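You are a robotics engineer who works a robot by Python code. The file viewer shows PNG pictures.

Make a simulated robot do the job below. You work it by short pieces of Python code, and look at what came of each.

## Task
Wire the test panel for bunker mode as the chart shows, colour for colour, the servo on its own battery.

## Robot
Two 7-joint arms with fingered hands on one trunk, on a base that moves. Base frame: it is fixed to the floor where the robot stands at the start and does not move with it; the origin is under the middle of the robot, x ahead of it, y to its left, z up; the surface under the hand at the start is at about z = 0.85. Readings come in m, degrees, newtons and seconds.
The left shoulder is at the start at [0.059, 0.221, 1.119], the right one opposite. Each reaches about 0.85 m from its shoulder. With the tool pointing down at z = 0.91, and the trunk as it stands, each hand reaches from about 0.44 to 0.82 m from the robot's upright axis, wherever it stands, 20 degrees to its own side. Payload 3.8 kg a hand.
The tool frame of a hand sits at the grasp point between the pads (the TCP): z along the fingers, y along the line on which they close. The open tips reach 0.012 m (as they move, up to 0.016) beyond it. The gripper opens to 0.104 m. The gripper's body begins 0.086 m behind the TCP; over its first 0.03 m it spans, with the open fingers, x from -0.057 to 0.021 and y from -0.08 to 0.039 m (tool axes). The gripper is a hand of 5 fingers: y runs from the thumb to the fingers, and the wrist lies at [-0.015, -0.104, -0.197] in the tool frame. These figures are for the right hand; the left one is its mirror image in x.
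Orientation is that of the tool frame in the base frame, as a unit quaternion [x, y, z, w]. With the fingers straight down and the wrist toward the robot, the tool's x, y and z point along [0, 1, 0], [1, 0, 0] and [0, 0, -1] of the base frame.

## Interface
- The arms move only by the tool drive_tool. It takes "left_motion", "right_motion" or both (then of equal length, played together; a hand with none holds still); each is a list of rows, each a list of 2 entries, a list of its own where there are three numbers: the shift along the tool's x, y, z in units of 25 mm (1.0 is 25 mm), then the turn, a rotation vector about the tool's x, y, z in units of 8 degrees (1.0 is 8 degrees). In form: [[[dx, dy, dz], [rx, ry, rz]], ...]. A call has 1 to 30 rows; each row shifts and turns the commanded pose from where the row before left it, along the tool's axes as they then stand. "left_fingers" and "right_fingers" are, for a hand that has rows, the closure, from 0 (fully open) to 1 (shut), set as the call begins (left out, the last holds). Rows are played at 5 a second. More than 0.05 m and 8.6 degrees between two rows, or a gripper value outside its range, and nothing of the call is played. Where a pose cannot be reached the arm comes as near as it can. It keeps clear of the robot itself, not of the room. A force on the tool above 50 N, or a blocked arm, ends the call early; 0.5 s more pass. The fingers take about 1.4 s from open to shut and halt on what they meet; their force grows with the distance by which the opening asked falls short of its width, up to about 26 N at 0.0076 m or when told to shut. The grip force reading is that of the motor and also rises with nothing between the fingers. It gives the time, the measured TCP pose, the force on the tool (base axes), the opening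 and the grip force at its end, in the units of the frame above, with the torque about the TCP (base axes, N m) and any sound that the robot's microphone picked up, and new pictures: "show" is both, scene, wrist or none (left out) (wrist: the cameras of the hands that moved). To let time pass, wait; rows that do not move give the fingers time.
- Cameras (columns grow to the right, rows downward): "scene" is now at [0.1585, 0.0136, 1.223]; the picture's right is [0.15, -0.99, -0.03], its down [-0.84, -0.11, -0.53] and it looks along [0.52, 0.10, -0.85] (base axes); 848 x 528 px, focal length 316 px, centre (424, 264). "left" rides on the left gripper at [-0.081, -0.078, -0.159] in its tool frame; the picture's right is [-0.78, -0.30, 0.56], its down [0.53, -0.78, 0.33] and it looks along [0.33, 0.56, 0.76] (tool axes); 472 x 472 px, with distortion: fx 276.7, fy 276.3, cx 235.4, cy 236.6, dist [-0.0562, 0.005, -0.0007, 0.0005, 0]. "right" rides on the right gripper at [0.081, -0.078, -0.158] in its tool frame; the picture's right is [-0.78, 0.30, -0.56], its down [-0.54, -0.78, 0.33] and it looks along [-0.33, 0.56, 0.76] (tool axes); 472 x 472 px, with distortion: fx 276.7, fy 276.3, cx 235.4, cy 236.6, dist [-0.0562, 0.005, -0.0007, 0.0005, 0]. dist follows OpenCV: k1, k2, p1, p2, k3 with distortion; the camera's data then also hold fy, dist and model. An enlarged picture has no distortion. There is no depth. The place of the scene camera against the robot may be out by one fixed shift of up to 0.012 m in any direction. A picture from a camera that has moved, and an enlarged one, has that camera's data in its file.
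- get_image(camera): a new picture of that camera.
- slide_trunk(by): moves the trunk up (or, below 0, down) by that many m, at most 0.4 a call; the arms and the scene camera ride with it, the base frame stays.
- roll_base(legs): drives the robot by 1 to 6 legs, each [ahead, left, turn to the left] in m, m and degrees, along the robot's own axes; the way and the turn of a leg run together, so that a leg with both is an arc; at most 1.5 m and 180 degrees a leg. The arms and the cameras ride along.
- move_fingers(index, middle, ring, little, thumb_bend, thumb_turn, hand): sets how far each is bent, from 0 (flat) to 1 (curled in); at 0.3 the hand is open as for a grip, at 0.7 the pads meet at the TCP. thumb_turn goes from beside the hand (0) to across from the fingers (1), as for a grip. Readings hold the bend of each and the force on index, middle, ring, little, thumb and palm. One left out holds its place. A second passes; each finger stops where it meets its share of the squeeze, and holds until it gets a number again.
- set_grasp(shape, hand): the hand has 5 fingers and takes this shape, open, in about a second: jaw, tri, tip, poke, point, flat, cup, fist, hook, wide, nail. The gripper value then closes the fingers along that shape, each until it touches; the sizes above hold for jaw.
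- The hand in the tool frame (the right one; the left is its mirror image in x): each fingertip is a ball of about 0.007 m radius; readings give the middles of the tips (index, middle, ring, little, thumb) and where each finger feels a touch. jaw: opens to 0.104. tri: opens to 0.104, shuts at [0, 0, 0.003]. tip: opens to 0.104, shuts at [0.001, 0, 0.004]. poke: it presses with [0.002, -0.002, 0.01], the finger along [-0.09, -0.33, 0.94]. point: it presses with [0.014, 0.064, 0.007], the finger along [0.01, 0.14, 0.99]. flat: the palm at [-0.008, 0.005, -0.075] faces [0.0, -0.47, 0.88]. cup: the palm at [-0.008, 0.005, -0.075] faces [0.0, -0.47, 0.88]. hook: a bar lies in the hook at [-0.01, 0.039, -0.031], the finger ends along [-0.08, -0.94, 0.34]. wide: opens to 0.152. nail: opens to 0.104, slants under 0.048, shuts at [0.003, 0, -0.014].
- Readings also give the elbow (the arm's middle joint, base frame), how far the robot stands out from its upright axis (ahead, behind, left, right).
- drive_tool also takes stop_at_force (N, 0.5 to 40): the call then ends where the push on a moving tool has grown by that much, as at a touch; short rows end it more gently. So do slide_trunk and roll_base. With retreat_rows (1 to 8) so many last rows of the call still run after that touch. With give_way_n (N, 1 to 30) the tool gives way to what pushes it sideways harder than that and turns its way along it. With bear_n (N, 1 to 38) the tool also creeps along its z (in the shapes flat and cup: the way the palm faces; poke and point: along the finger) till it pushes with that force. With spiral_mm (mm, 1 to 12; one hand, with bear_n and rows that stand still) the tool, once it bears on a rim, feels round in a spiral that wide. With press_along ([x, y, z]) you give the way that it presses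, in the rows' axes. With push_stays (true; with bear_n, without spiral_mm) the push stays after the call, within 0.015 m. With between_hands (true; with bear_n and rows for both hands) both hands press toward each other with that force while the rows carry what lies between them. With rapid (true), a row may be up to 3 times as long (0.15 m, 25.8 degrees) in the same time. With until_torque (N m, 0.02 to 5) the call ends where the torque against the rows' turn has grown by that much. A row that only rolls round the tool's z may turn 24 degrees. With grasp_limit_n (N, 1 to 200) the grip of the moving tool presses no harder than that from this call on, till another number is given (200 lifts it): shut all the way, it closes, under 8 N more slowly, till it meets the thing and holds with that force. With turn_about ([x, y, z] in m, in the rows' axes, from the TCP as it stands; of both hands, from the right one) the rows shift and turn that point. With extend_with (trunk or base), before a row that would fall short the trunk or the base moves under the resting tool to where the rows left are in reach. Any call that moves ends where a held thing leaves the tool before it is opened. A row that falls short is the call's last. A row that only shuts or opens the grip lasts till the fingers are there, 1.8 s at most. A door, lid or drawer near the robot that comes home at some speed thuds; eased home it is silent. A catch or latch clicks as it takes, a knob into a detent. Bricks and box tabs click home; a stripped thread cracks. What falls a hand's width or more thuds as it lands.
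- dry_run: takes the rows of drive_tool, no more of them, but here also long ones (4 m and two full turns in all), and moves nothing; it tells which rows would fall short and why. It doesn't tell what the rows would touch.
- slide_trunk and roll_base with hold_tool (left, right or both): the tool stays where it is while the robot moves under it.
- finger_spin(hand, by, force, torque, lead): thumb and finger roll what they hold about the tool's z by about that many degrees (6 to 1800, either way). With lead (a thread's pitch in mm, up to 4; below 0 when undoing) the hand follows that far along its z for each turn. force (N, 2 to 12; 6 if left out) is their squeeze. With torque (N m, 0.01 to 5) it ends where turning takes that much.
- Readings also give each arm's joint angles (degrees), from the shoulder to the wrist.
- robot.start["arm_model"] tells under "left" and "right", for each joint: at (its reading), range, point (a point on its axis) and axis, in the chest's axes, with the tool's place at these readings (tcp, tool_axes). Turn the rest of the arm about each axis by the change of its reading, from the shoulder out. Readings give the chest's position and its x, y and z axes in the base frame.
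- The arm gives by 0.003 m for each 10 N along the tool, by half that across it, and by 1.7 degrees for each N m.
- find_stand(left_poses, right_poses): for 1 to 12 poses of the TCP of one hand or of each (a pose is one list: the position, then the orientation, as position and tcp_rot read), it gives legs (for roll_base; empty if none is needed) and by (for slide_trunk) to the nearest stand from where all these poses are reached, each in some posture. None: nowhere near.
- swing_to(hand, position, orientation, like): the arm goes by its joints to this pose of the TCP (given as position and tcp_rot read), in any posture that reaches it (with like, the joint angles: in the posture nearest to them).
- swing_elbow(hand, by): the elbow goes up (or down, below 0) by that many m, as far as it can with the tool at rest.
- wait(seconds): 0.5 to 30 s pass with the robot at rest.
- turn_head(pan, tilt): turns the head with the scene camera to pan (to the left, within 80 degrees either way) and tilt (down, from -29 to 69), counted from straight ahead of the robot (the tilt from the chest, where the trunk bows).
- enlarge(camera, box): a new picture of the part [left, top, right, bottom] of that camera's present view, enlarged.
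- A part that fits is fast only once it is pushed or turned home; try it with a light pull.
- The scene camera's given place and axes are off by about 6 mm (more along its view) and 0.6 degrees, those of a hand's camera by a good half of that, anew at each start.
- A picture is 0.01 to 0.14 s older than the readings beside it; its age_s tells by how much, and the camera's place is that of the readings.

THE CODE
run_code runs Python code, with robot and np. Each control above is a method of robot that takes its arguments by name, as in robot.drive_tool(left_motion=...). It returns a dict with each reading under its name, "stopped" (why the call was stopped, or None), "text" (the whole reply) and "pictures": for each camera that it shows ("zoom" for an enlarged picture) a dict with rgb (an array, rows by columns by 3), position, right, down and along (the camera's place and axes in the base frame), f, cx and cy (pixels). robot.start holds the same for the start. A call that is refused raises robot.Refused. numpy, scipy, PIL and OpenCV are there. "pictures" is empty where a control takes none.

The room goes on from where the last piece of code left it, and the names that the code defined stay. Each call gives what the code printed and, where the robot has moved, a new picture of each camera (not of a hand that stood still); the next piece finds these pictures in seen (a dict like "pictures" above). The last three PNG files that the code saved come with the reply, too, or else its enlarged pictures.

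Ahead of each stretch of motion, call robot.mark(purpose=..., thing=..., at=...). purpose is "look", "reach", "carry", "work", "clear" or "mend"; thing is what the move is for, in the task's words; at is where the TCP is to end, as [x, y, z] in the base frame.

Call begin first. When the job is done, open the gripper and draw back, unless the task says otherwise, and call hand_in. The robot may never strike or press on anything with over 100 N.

Request:
begin()

```text
The code runs in /workdir/runs/start0.
clock: 0.0
left_position: [0.4643, 0.2368, 1.1316]
left_tcp_rot: [0.707, 0.707, 0.0, 0.001]
left_ft_force: [-0.9, -0.2, 0.5]
left_ft_torque: [-0.04, 0.01, -0.01]
left_gripper_width: 0.1036
left_finger_force: 0.1
left_shape: jaw
left_bend: [0.3, 0.3, 0.3, 0.3, 0.3, 0.97]
left_finger forces: [0.0, 0.0, 0.0, 0.1, 0.0, 0.0]
left_fingertips: [[-0.0065, 0.058, 0.0034], [0.0107, 0.0588, 0.0048], [0.0276, 0.0605, -0.0007], [0.0433, 0.0567, -0.0191], [0.0001, -0.0592, 0.0015]]
left_joint angles: [82.7, 53.3, -29.2, 119.0, 68.8, -113.9, 44.7]
left_elbow: [0.2446, 0.4472, 1.089]
right_position: [0.497, -0.2067, 1.1834]
right_tcp_rot: [0.707, 0.707, 0.0, 0.0]
right_ft_force: [-0.5, 0.1, 0.4]
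right_ft_torque: [0.01, -0.04, 0.01]
right_gripper_width: 0.1036
right_finger_force: 0.0
right_shape: jaw
right_bend: [0.3, 0.3, 0.3, 0.3, 0.3, 0.97]
right_finger forces: [0.0, 0.0, 0.0, 0.1, 0.1, 0.1]
right_fingertips: [[0.0064, 0.0579, 0.0035], [-0.0106, 0.0587, 0.0045], [-0.0291, 0.0584, 0.0], [-0.0431, 0.0565, -0.0187], [0.0, -0.0583, 0.0024]]
right_joint angles: [100.6, 46.3, -43.4, 105.4, -110.1, 113.0, -135.1]
right_elbow: [0.2755, -0.4202, 1.1454]
trunk travel left (down, up): [-0.2, 0.256]
robot x, y, heading: [-0.0006, -0.0006, -0.1]
stands out: [0.574, 0.316, 0.527, 0.498]
chest position: [0.0206, 0.0012, 1.1258]
chest axes: [[0.9851, 0.0, -0.1722], [0.0, 1.0, 0.0], [0.1722, 0.0, 0.9851]]
head pan, tilt: [8.6, 48.1]
at 0 s; pictures: scene, right, left
```

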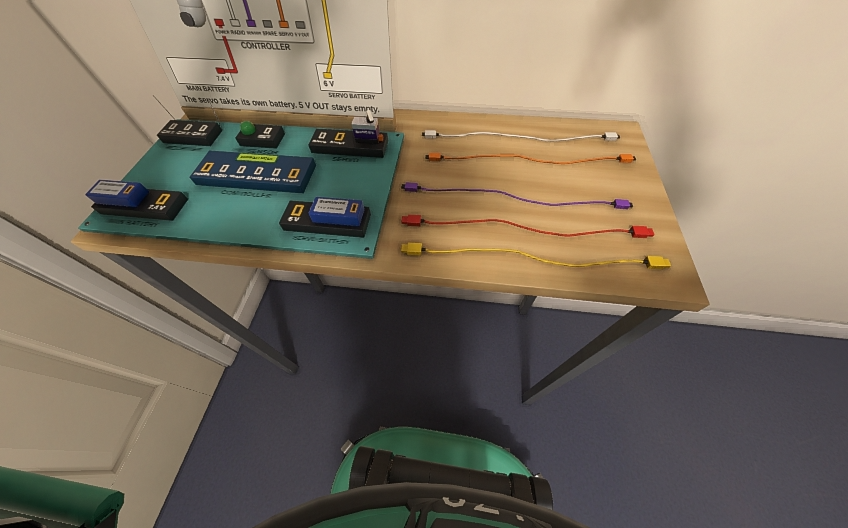

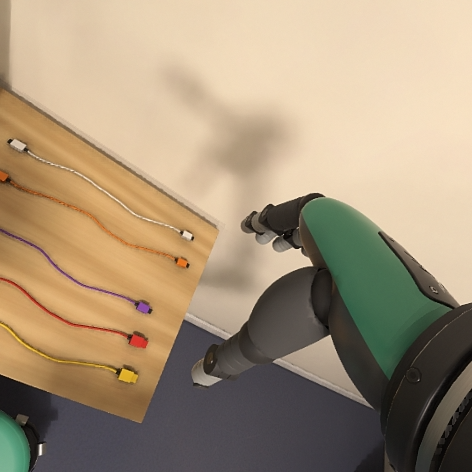

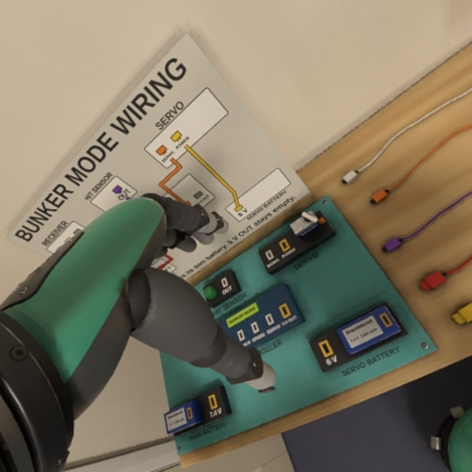

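```python
import numpy as np
from PIL import Image
print(robot.start.keys())
for k,v in robot.start['pictures'].items():
    print(k,{a:b for a,b in v.items() if a!='rgb'})
print(robot.start['arm_model'])
a=robot.enlarge(camera='scene',box=[70,90,270,260])
b=robot.enlarge(camera='scene',box=[230,90,430,270])
c=robot.enlarge(camera='scene',box=[130,0,410,130])
print({k:v for k,v in c['pictures']['zoom'].items() if k!='rgb'}, c['pictures']['zoom']['rgb'].shape)
```

```text
dict_keys(['stopped', 'text', 'clock', 'left_position', 'left_tcp_rot', 'left_ft_force', 'left_ft_torque', 'left_gripper_width', 'left_finger_force', 'left_shape', 'left_bend', 'left_finger forces', 'left_fingertips', 'left_joint angles', 'left_elbow', 'right_position', 'right_tcp_rot', 'right_ft_force', 'right_ft_torque', 'right_gripper_width', 'right_finger_force', 'right_shape', 'right_bend', 'right_finger forces', 'right_fingertips', 'right_joint angles', 'right_elbow', 'trunk travel left (down, up)', 'robot x, y, heading', 'stands out', 'chest position', 'chest axes', 'head pan, tilt', 'pictures', 'arm_model'])
scene {'position': array([0.1585, 0.0136, 1.223 ]), 'right': array([ 0.1471, -0.9888, -0.0257]), 'down': array([-0.8403, -0.1112, -0.5306]), 'along': array([ 0.5218,  0.0996, -0.8472]), 'f': 315.5, 'cx': 424.0, 'cy': 264.0, 'age_s': 0.088}
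right {'position': array([ 0.4191, -0.126 ,  1.3426]), 'right': array([ 0.2962, -0.7753,  0.5578]), 'down': array([-0.7769, -0.5354, -0.3315]), 'along': array([ 0.5557, -0.3352, -0.7609]), 'f': 276.7, 'cx': 235.4, 'cy': 236.6, 'fy': 276.3, 'dist': array([-0.0562,  0.005 , -0.0007,  0.0005,  0.    ]), 'model': 'radial', 'age_s': 0.095}
left {'position': array([0.3852, 0.1551, 1.2893]), 'right': array([-0.2968, -0.7762, -0.5562]), 'down': array([-0.7771,  0.5349, -0.3316]), 'along': array([ 0.555 ,  0.3339, -0.7619]), 'f': 276.7, 'cx': 235.4, 'cy': 236.6, 'fy': 276.3, 'dist': array([-0.0562,  0.005 , -0.0007,  0.0005,  0.    ]), 'model': 'radial', 'age_s': 0.107}
{'left': {'at': [82.71, 53.29, -29.16, 118.95, 68.84, -113.87, 44.71], 'range': [[-66.0, 170.0], [-23.0, 147.0], [-147.0, 147.0], [2.0, 144.0], [-164.0, 164.0], [-115.0, 115.0], [-172.0, 172.0]], 'point': [[0.0396, 0.1521, 0.0002], [0.0396, 0.2211, 0.0002], [0.0916, 0.2913, -0.0064], [0.2276, 0.4466, 0.0023], [0.2656, 0.3957, 0.0909], [0.2988, 0.2523, 0.2584], [0.339, 0.2523, 0.2209]], 'axis': [[0.0, -1.0, 0.0], [0.1266, 0.0, 0.992], [-0.593, -0.8016, 0.0757], [0.6327, -0.522, -0.572], [-0.1487, 0.643, -0.7513], [-0.4804, -0.7111, -0.5134], [-0.7302, 0.0, 0.6832]], 'slides': [False, False, False, False, False, False, False], 'tcp': [0.4356, 0.2372, 0.0821], 'tool_axes': [[-0.0004, 1.0, -0.0005], [0.9851, 0.0005, 0.172], [0.172, -0.0004, -0.9851]]}, 'right': {'at': [100.6, 46.27, -43.37, 105.39, -110.13, 112.98, -135.15], 'range': [[-66.0, 170.0], [-23.0, 147.0], [-147.0, 147.0], [2.0, 144.0], [-164.0, 164.0], [-115.0, 115.0], [-172.0, 172.0]], 'point': [[0.0397, -0.1521, 0.0002], [0.0397, -0.2211, 0.0002], [0.0992, -0.2844, 0.0114], [0.2485, -0.4181, 0.0612], [0.2876, -0.3668, 0.1492], [0.3235, -0.2219, 0.3149], [0.3636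, -0.222, 0.2774]], 'axis': [[0.0, -1.0, 0.0], [0.1842, 0.0, -0.9829], [0.6795, -0.7226, 0.1273], [-0.6427, -0.5025, 0.5783], [0.1609, 0.6495, 0.7432], [-0.482, 0.7088, -0.5151], [0.7301, 0.0, -0.6833]], 'slides': [False, False, False, False, False, False, False], 'tcp': [0.4602, -0.207, 0.1386], 'tool_axes': [[-0.0001, 1.0, -0.0002], [0.9851, 0.0001, 0.1719], [0.1719, -0.0001, -0.9851]]}}
{'position': array([0.1585, 0.0136, 1.223 ]), 'right': array([ 0.1471, -0.9888, -0.0257]), 'down': array([-0.8403, -0.1112, -0.5306]), 'along': array([ 0.5218,  0.0996, -0.8472]), 'f': 955.6, 'cx': 890.4, 'cy': 799.5, 'age_s': 0.088} (528, 848, 3)
at 0 s; pictures: 002_zoom.png, 003_zoom.png, 004_zoom.png
```

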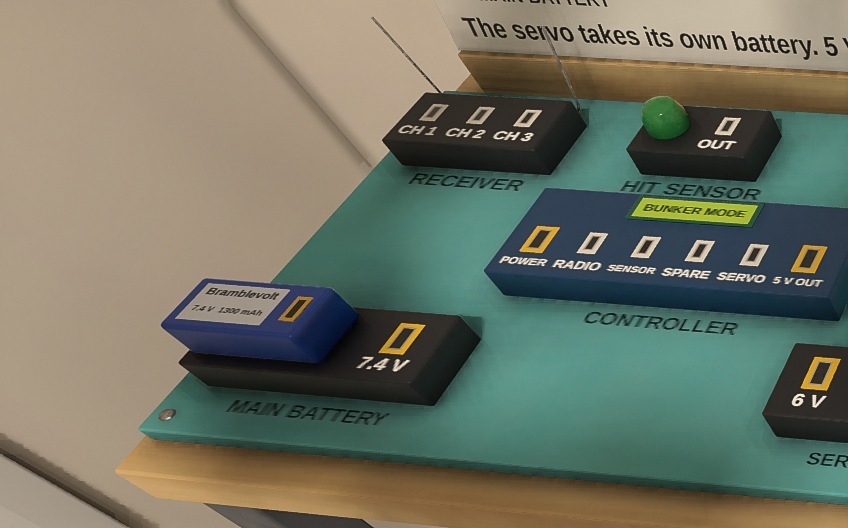

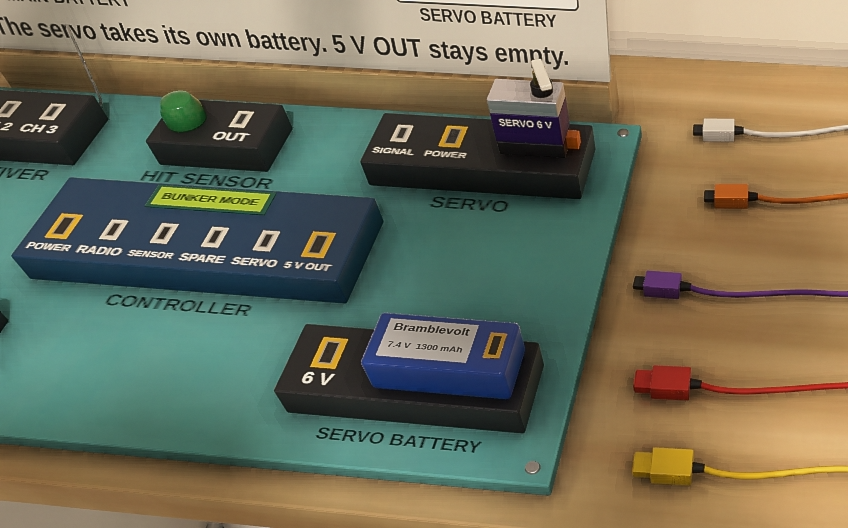

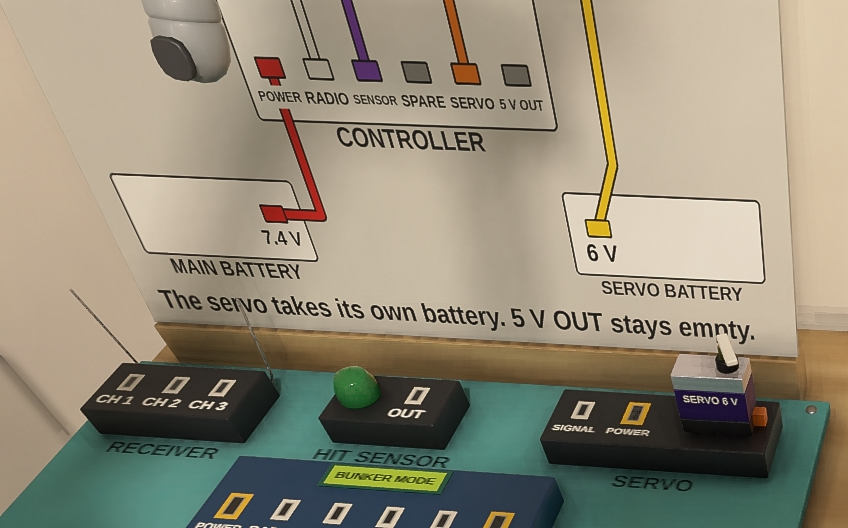

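```python
a=robot.enlarge(camera='left',box=[10,120,170,280])
b=robot.enlarge(camera='scene',box=[385,120,505,270])
c=robot.enlarge(camera='scene',box=[570,120,700,280])
```

```text
at 0 s; pictures: 005_zoom.png, 006_zoom.png, 007_zoom.png
```

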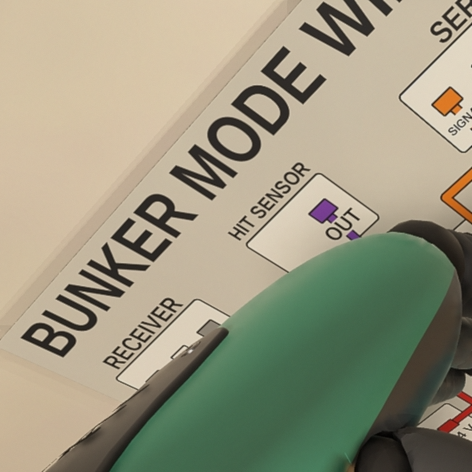

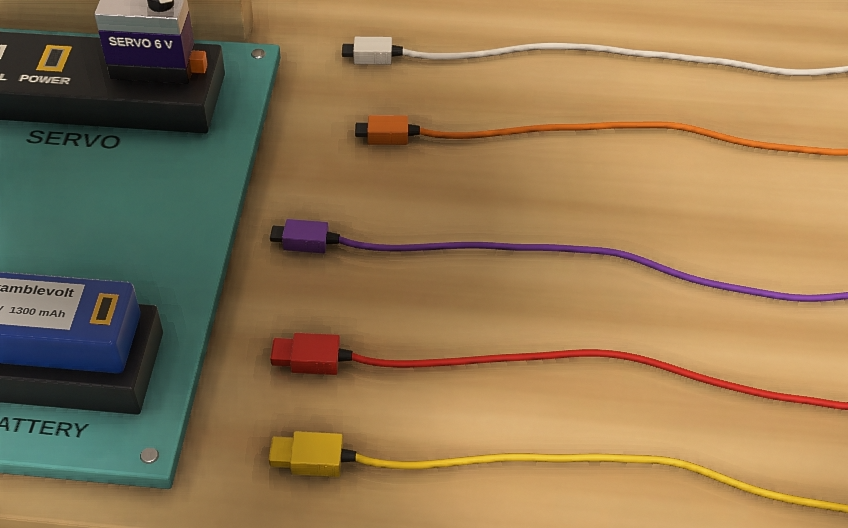

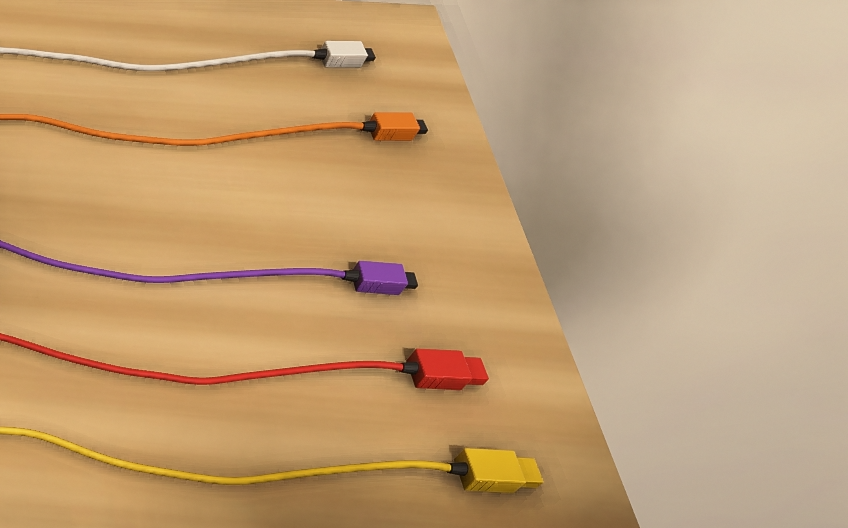

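```python
S0=robot.start['pictures']
# keep sharp tiles of the start view for triangulation later
T0={}
for name,box in dict(ctrl=[180,140,330,210],rec=[145,100,295,170],servo=[290,100,420,180],sb=[270,185,400,260],mb=[70,170,200,240],
                     pl1=[390,115,480,200],pl2=[385,195,475,270],pr1=[580,120,670,215],pr2=[595,200,695,280]).items():
    T0[name]=robot.enlarge(camera='scene',box=box)['pictures']['zoom']
TL={}
for name,box in dict(a=[180,190,350,360],b=[290,270,440,420],c=[330,150,472,330],d=[150,360,260,470]).items():
    TL[name]=robot.enlarge(camera='left',box=box)['pictures']['zoom']
TR={}
for name,box in dict(a=[120,210,230,320],b=[80,290,190,400],c=[0,120,90,210]).items():
    TR[name]=robot.enlarge(camera='right',box=box)['pictures']['zoom']
robot.mark(purpose='look',thing='wiring chart',at=[0.4643,0.2368,1.1316])
r=robot.turn_head(pan=15,tilt=25)
print(r['text'])
```

```text
clock: 1.3
left_position: [0.4643, 0.2368, 1.1316]
left_tcp_rot: [0.707, 0.707, 0.0, 0.001]
left_ft_force: [-0.1, 0.3, 0.8]
left_ft_torque: [-0.01, -0.06, 0.0]
left_gripper_width: 0.1036
left_finger_force: 0.2
left_shape: jaw
left_bend: [0.3, 0.3, 0.3, 0.3, 0.3, 0.97]
left_finger forces: [0.1, 0.0, 0.1, 0.1, 0.0, 0.1]
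left_fingertips: [[-0.0065, 0.058, 0.0034], [0.0107, 0.0588, 0.0048], [0.0276, 0.0605, -0.0007], [0.0433, 0.0567, -0.0191], [0.0001, -0.0592, 0.0015]]
left_joint angles: [82.7, 53.3, -29.2, 119.0, 68.8, -113.9, 44.7]
left_elbow: [0.2446, 0.4472, 1.089]
right_position: [0.497, -0.2067, 1.1834]
right_tcp_rot: [0.707, 0.707, 0.0, 0.0]
right_ft_force: [-0.3, 0.1, -0.5]
right_ft_torque: [0.02, 0.0, 0.01]
right_gripper_width: 0.1036
right_finger_force: 0.1
right_shape: jaw
right_bend: [0.3, 0.3, 0.3, 0.3, 0.3, 0.97]
right_finger forces: [0.0, 0.1, 0.1, 0.0, 0.0, 0.1]
right_fingertips: [[0.0064, 0.0579, 0.0035], [-0.0106, 0.0587, 0.0045], [-0.0291, 0.0584, 0.0], [-0.0431, 0.0565, -0.0187], [0.0, -0.0583, 0.0024]]
right_joint angles: [100.6, 46.3, -43.4, 105.4, -110.1, 113.0, -135.1]
right_elbow: [0.2755, -0.4202, 1.1454]
trunk travel left (down, up): [-0.2, 0.256]
robot x, y, heading: [-0.0006, -0.0006, -0.1]
stands out: [0.574, 0.316, 0.527, 0.498]
chest position: [0.0205, 0.0012, 1.1258]
chest axes: [[0.9851, 0.0, -0.1722], [0.0, 1.0, 0.0], [0.1722, 0.0, 0.9851]]
head pan, tilt: [15.0, 25.0]
at 1 s; pictures: scene, 021_zoom.png, 022_zoom.png, 023_zoom.png
```

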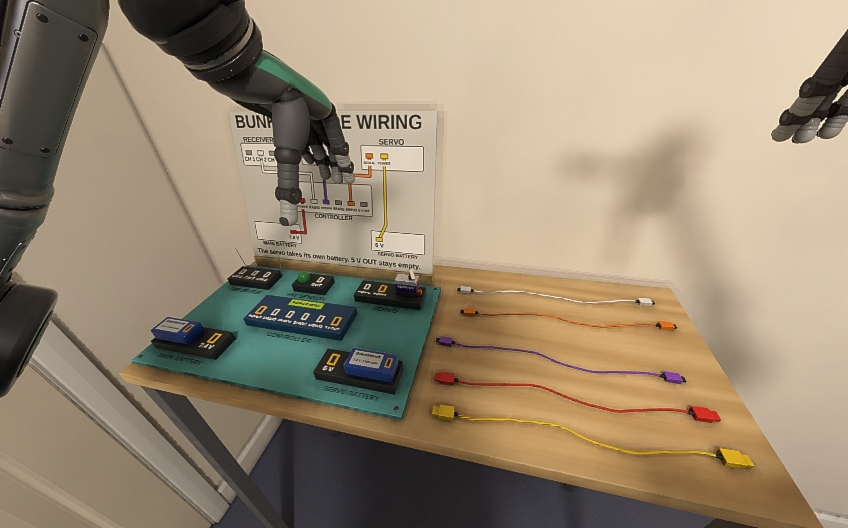

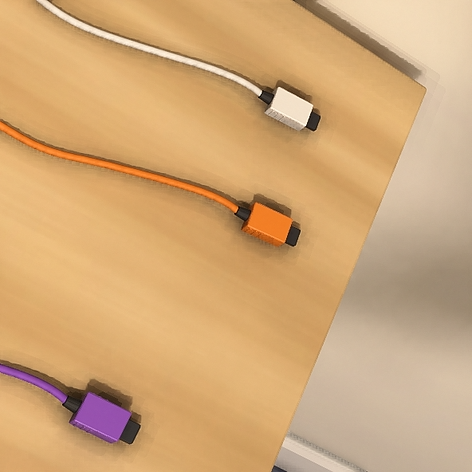

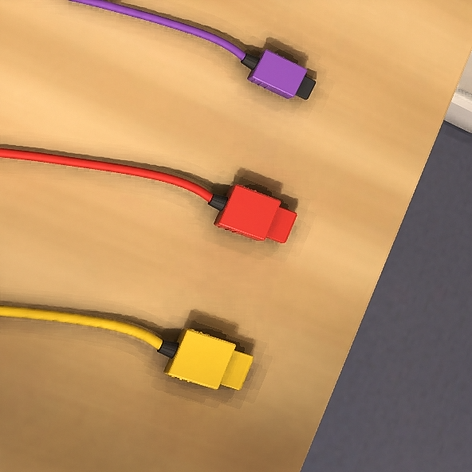

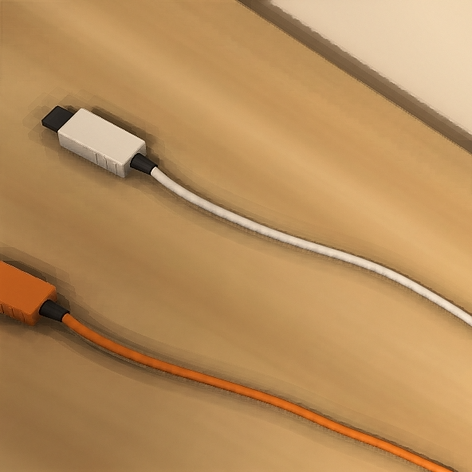

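```python
S1=seen
a=robot.enlarge(camera='scene',box=[225,130,365,215])
b=robot.enlarge(camera='scene',box=[300,130,440,260])
def save(p,name):
    Image.fromarray(p['rgb']).save(name)
print({k:v for k,v in seen['scene'].items() if k!='rgb'})
```

```text
{'position': array([0.1803, 0.028 , 1.2606]), 'right': array([ 0.2543, -0.9661, -0.0444]), 'down': array([-0.5577, -0.1089, -0.8229]), 'along': array([ 0.7901,  0.234 , -0.5665]), 'f': 315.5, 'cx': 424.0, 'cy': 264.0, 'age_s': 0.093}
at 1 s; pictures: 026_zoom.png, 027_zoom.png
```

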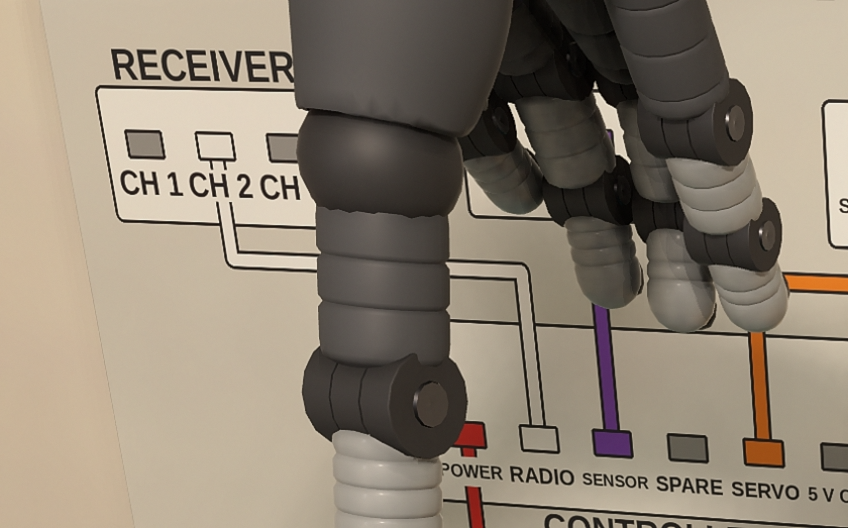

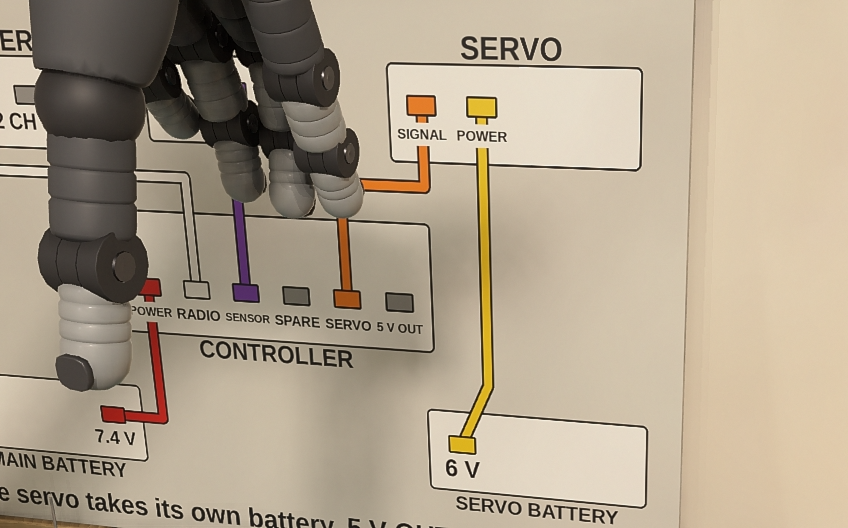

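```python
import cv2
from scipy.spatial.transform import Rotation as Rot
from scipy.optimize import least_squares
np.set_printoptions(precision=4,suppress=True,linewidth=160)
def ray(p,u,v):
    fx=p['f']; fy=p.get('fy',fx)
    if 'dist' in p and p['dist'] is not None and np.any(p['dist']):
        K=np.array([[fx,0,p['cx']],[0,fy,p['cy']],[0,0,1]])
        x,y=cv2.undistortPoints(np.array([[[u,v]]],float),K,np.array(p['dist'],float))[0,0]
    else:
        x=(u-p['cx'])/fx; y=(v-p['cy'])/fy
    d=x*np.array(p['right'])+y*np.array(p['down'])+np.array(p['along'])
    return np.array(p['position'],float),d/np.linalg.norm(d)
def onz(p,u,v,z):
    o,d=ray(p,u,v); return o+d*(z-o[2])/d[2]
def proj(p,X):
    X=np.atleast_2d(X)-np.array(p['position'])
    c=np.stack([X@np.array(p['right']),X@np.array(p['down']),X@np.array(p['along'])],1)
    x=c[:,0]/c[:,2]; y=c[:,1]/c[:,2]
    if 'dist' in p and p['dist'] is not None and np.any(p['dist']):
        k1,k2,p1,p2,k3=p['dist']; r2=x*x+y*y; k=1+k1*r2+k2*r2*r2+k3*r2**3
        x,y=x*k+2*p1*x*y+p2*(r2+2*x*x), y*k+p1*(r2+2*y*y)+2*p2*x*y
    return np.stack([p['f']*x+p['cx'],p.get('fy',p['f'])*y+p['cy']],1)
def tri(obs):
    A=np.zeros((3,3)); b=np.zeros(3); L=[]
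    for p,u,v in obs:
        o,d=ray(p,u,v); M=np.eye(3)-np.outer(d,d); A+=M; b+=M@o; L.append((M,o))
    X=np.linalg.solve(A,b)
    return X,[float(np.linalg.norm(M@(X-o))) for M,o in L]
def mosaic(ims,name,cols=2):
    ims=[i['rgb'] if isinstance(i,dict) else i for i in ims]
    h=max(i.shape[0] for i in ims); w=max(i.shape[1] for i in ims)
    rows=(len(ims)+cols-1)//cols
    M=np.zeros((rows*h,cols*w,3),np.uint8)
    for k,i in enumerate(ims): M[k//cols*h:k//cols*h+i.shape[0],k%cols*w:k%cols*w+i.shape[1]]=i
    Image.fromarray(M).save(name)
save(T0['ctrl'],'a.png'); mosaic([TL['a'],TL['b'],TL['c'],TL['d']],'b.png'); save(T0['pl2'],'c.png')
```

```text
at 1 s; pictures: a.png, b.png, c.png
```

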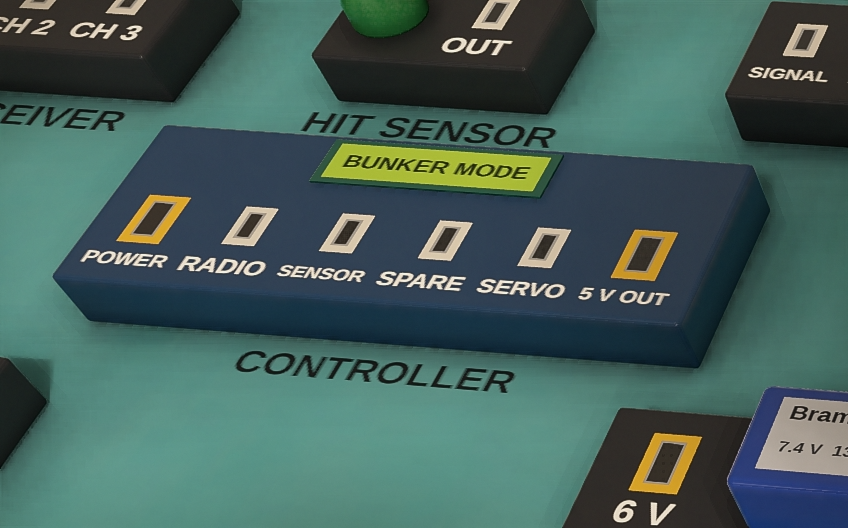

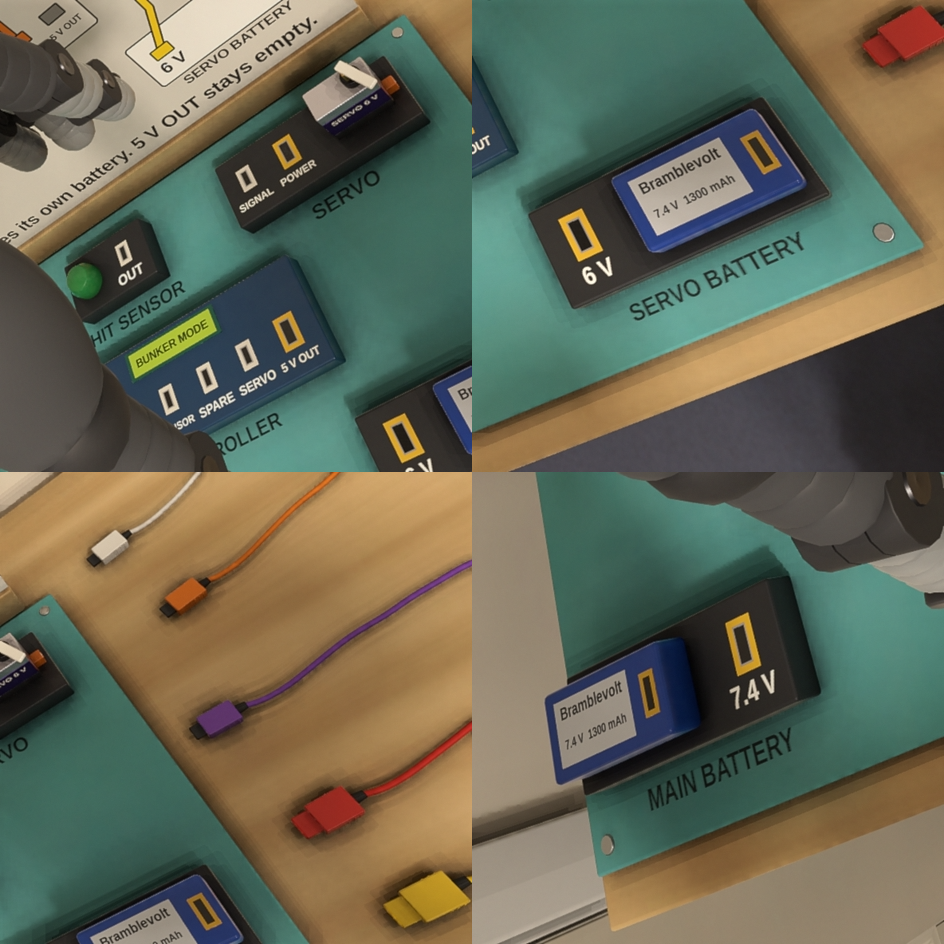

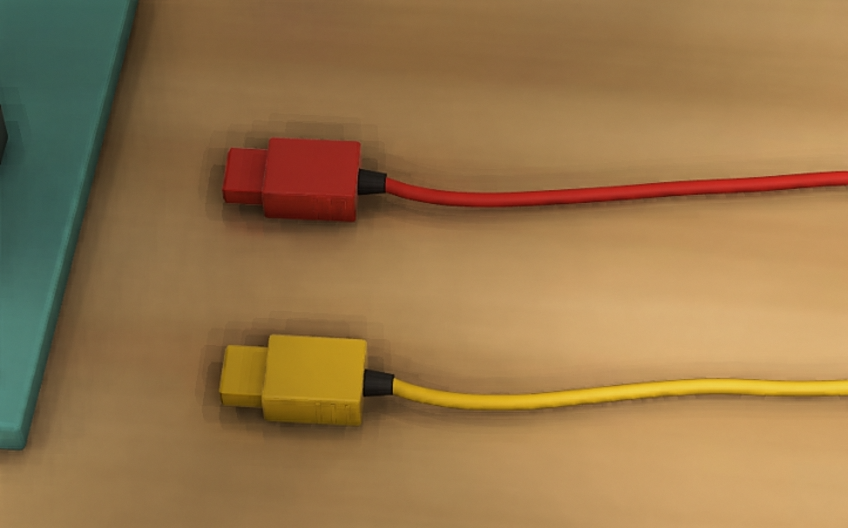

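```python
for nm,obs in dict(
 v6=[(T0['ctrl'],665.5,463),(TL['b'],581-472,234.5)],
 sig=[(T0['ctrl'],805,40),(TL['a'],245,178)],
 out=[(T0['ctrl'],496,11),(TL['a'],123.5,253)],
 v5=[(T0['ctrl'],644.5,255),(TL['a'],288.5,331.5)],
 servo=[(T0['ctrl'],544,247),(TL['a'],246.5,355)],
 spare=[(T0['ctrl'],445,240),(TL['a'],207,378)],
 sensor=[(T0['ctrl'],347,233),(TL['a'],169,399.5)],
 redtop=[(T0['pl2'],312,167),(TL['c'],333,805-472)],
 yeltop=[(T0['pl2'],315,366),(TL['c'],433,894-472)],
).items():
    print(nm,*tri(obs))
save(T0['pl1'],'a.png'); save(T0['pr1'],'b.png'); save(T0['pr2'],'c.png')
```

```text
v6 [0.4414 0.2627 0.8713] [0.007079646792504167, 0.007079646792504188]
sig [0.6195 0.2839 0.8689] [0.007704969706301774, 0.007704969706302038]
out [0.6164 0.3845 0.8749] [0.007235495019207608, 0.00723549501920768]
v5 [0.5167 0.2974 0.8715] [0.007260495439771378, 0.007260495439771442]
servo [0.5156 0.3271 0.8727] [0.007106714660465362, 0.007106714660465137]
spare [0.514  0.3563 0.8739] [0.006945015593026139, 0.006945015593026329]
sensor [0.5128 0.3855 0.8749] [0.006663956505475551, 0.0066639565054755715]
redtop [0.4659 0.0911 0.8468] [0.006984743924216912, 0.006984743924216927]
yeltop [0.4119 0.082  0.8488] [0.0074952469499732985, 0.007495246949973327]
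at 1 s; pictures: a.png, b.png, c.png
```

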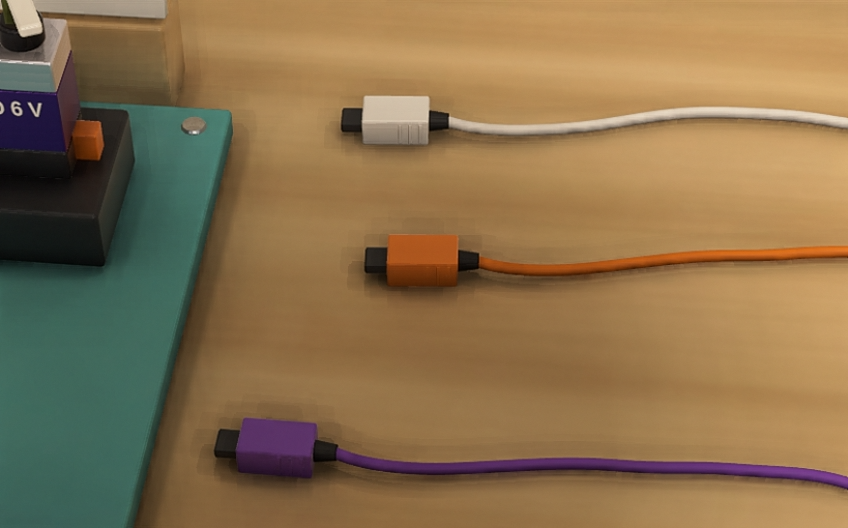

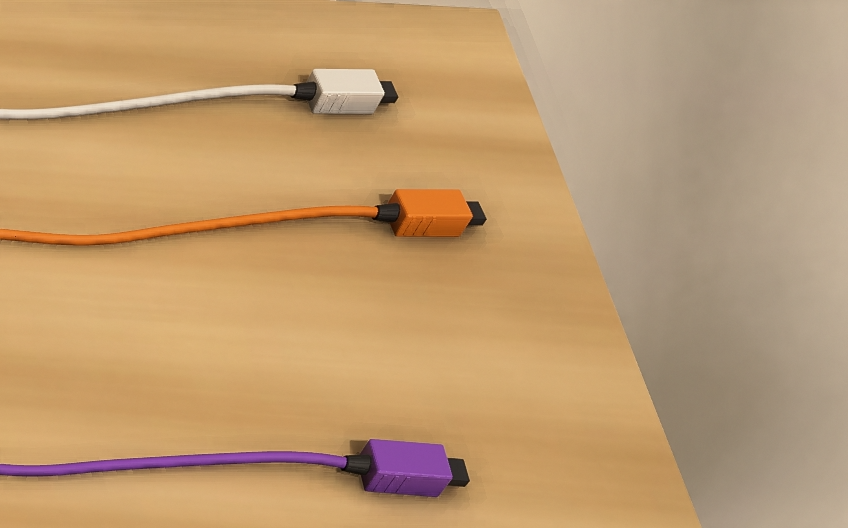

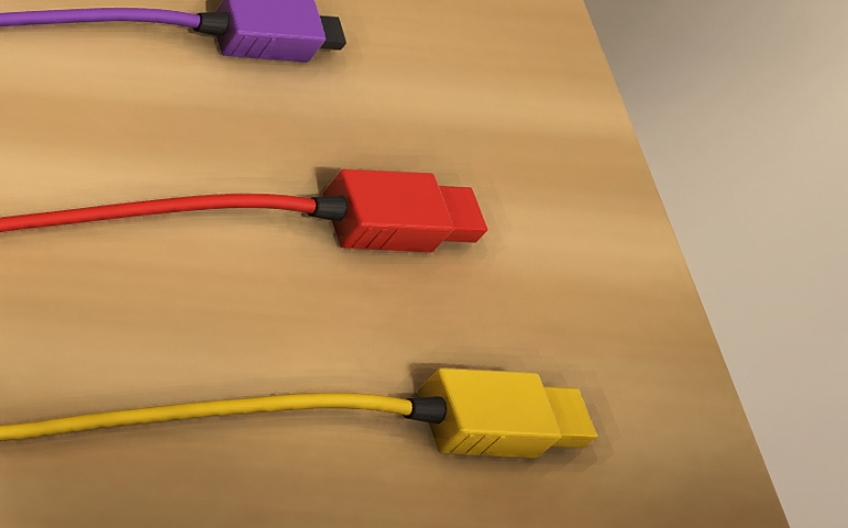

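```python
T1={}
for name,box in dict(ctrl=[235,280,375,365],rec=[215,240,345,310],servo=[340,255,450,320],sb=[305,335,425,420],mb=[125,305,245,380],
                     pl1=[425,275,525,355],pl2=[415,355,515,430],pr1=[615,280,715,345],pr2=[650,360,780,480],lh=[255,110,385,240],rh=[748,60,848,160]).items():
    T1[name]=robot.enlarge(camera='scene',box=box)['pictures']['zoom']
mosaic([T1['ctrl'],T1['rec'],T1['servo'],T1['sb']],'a.png')
mosaic([T0['rec'],T0['servo'],T0['sb'],T0['mb']],'b.png')
mosaic([T1['mb'],T1['lh'],T1['pl1'],T1['pl2']],'c.png')
```

```text
at 1 s; pictures: a.png, b.png, c.png
```

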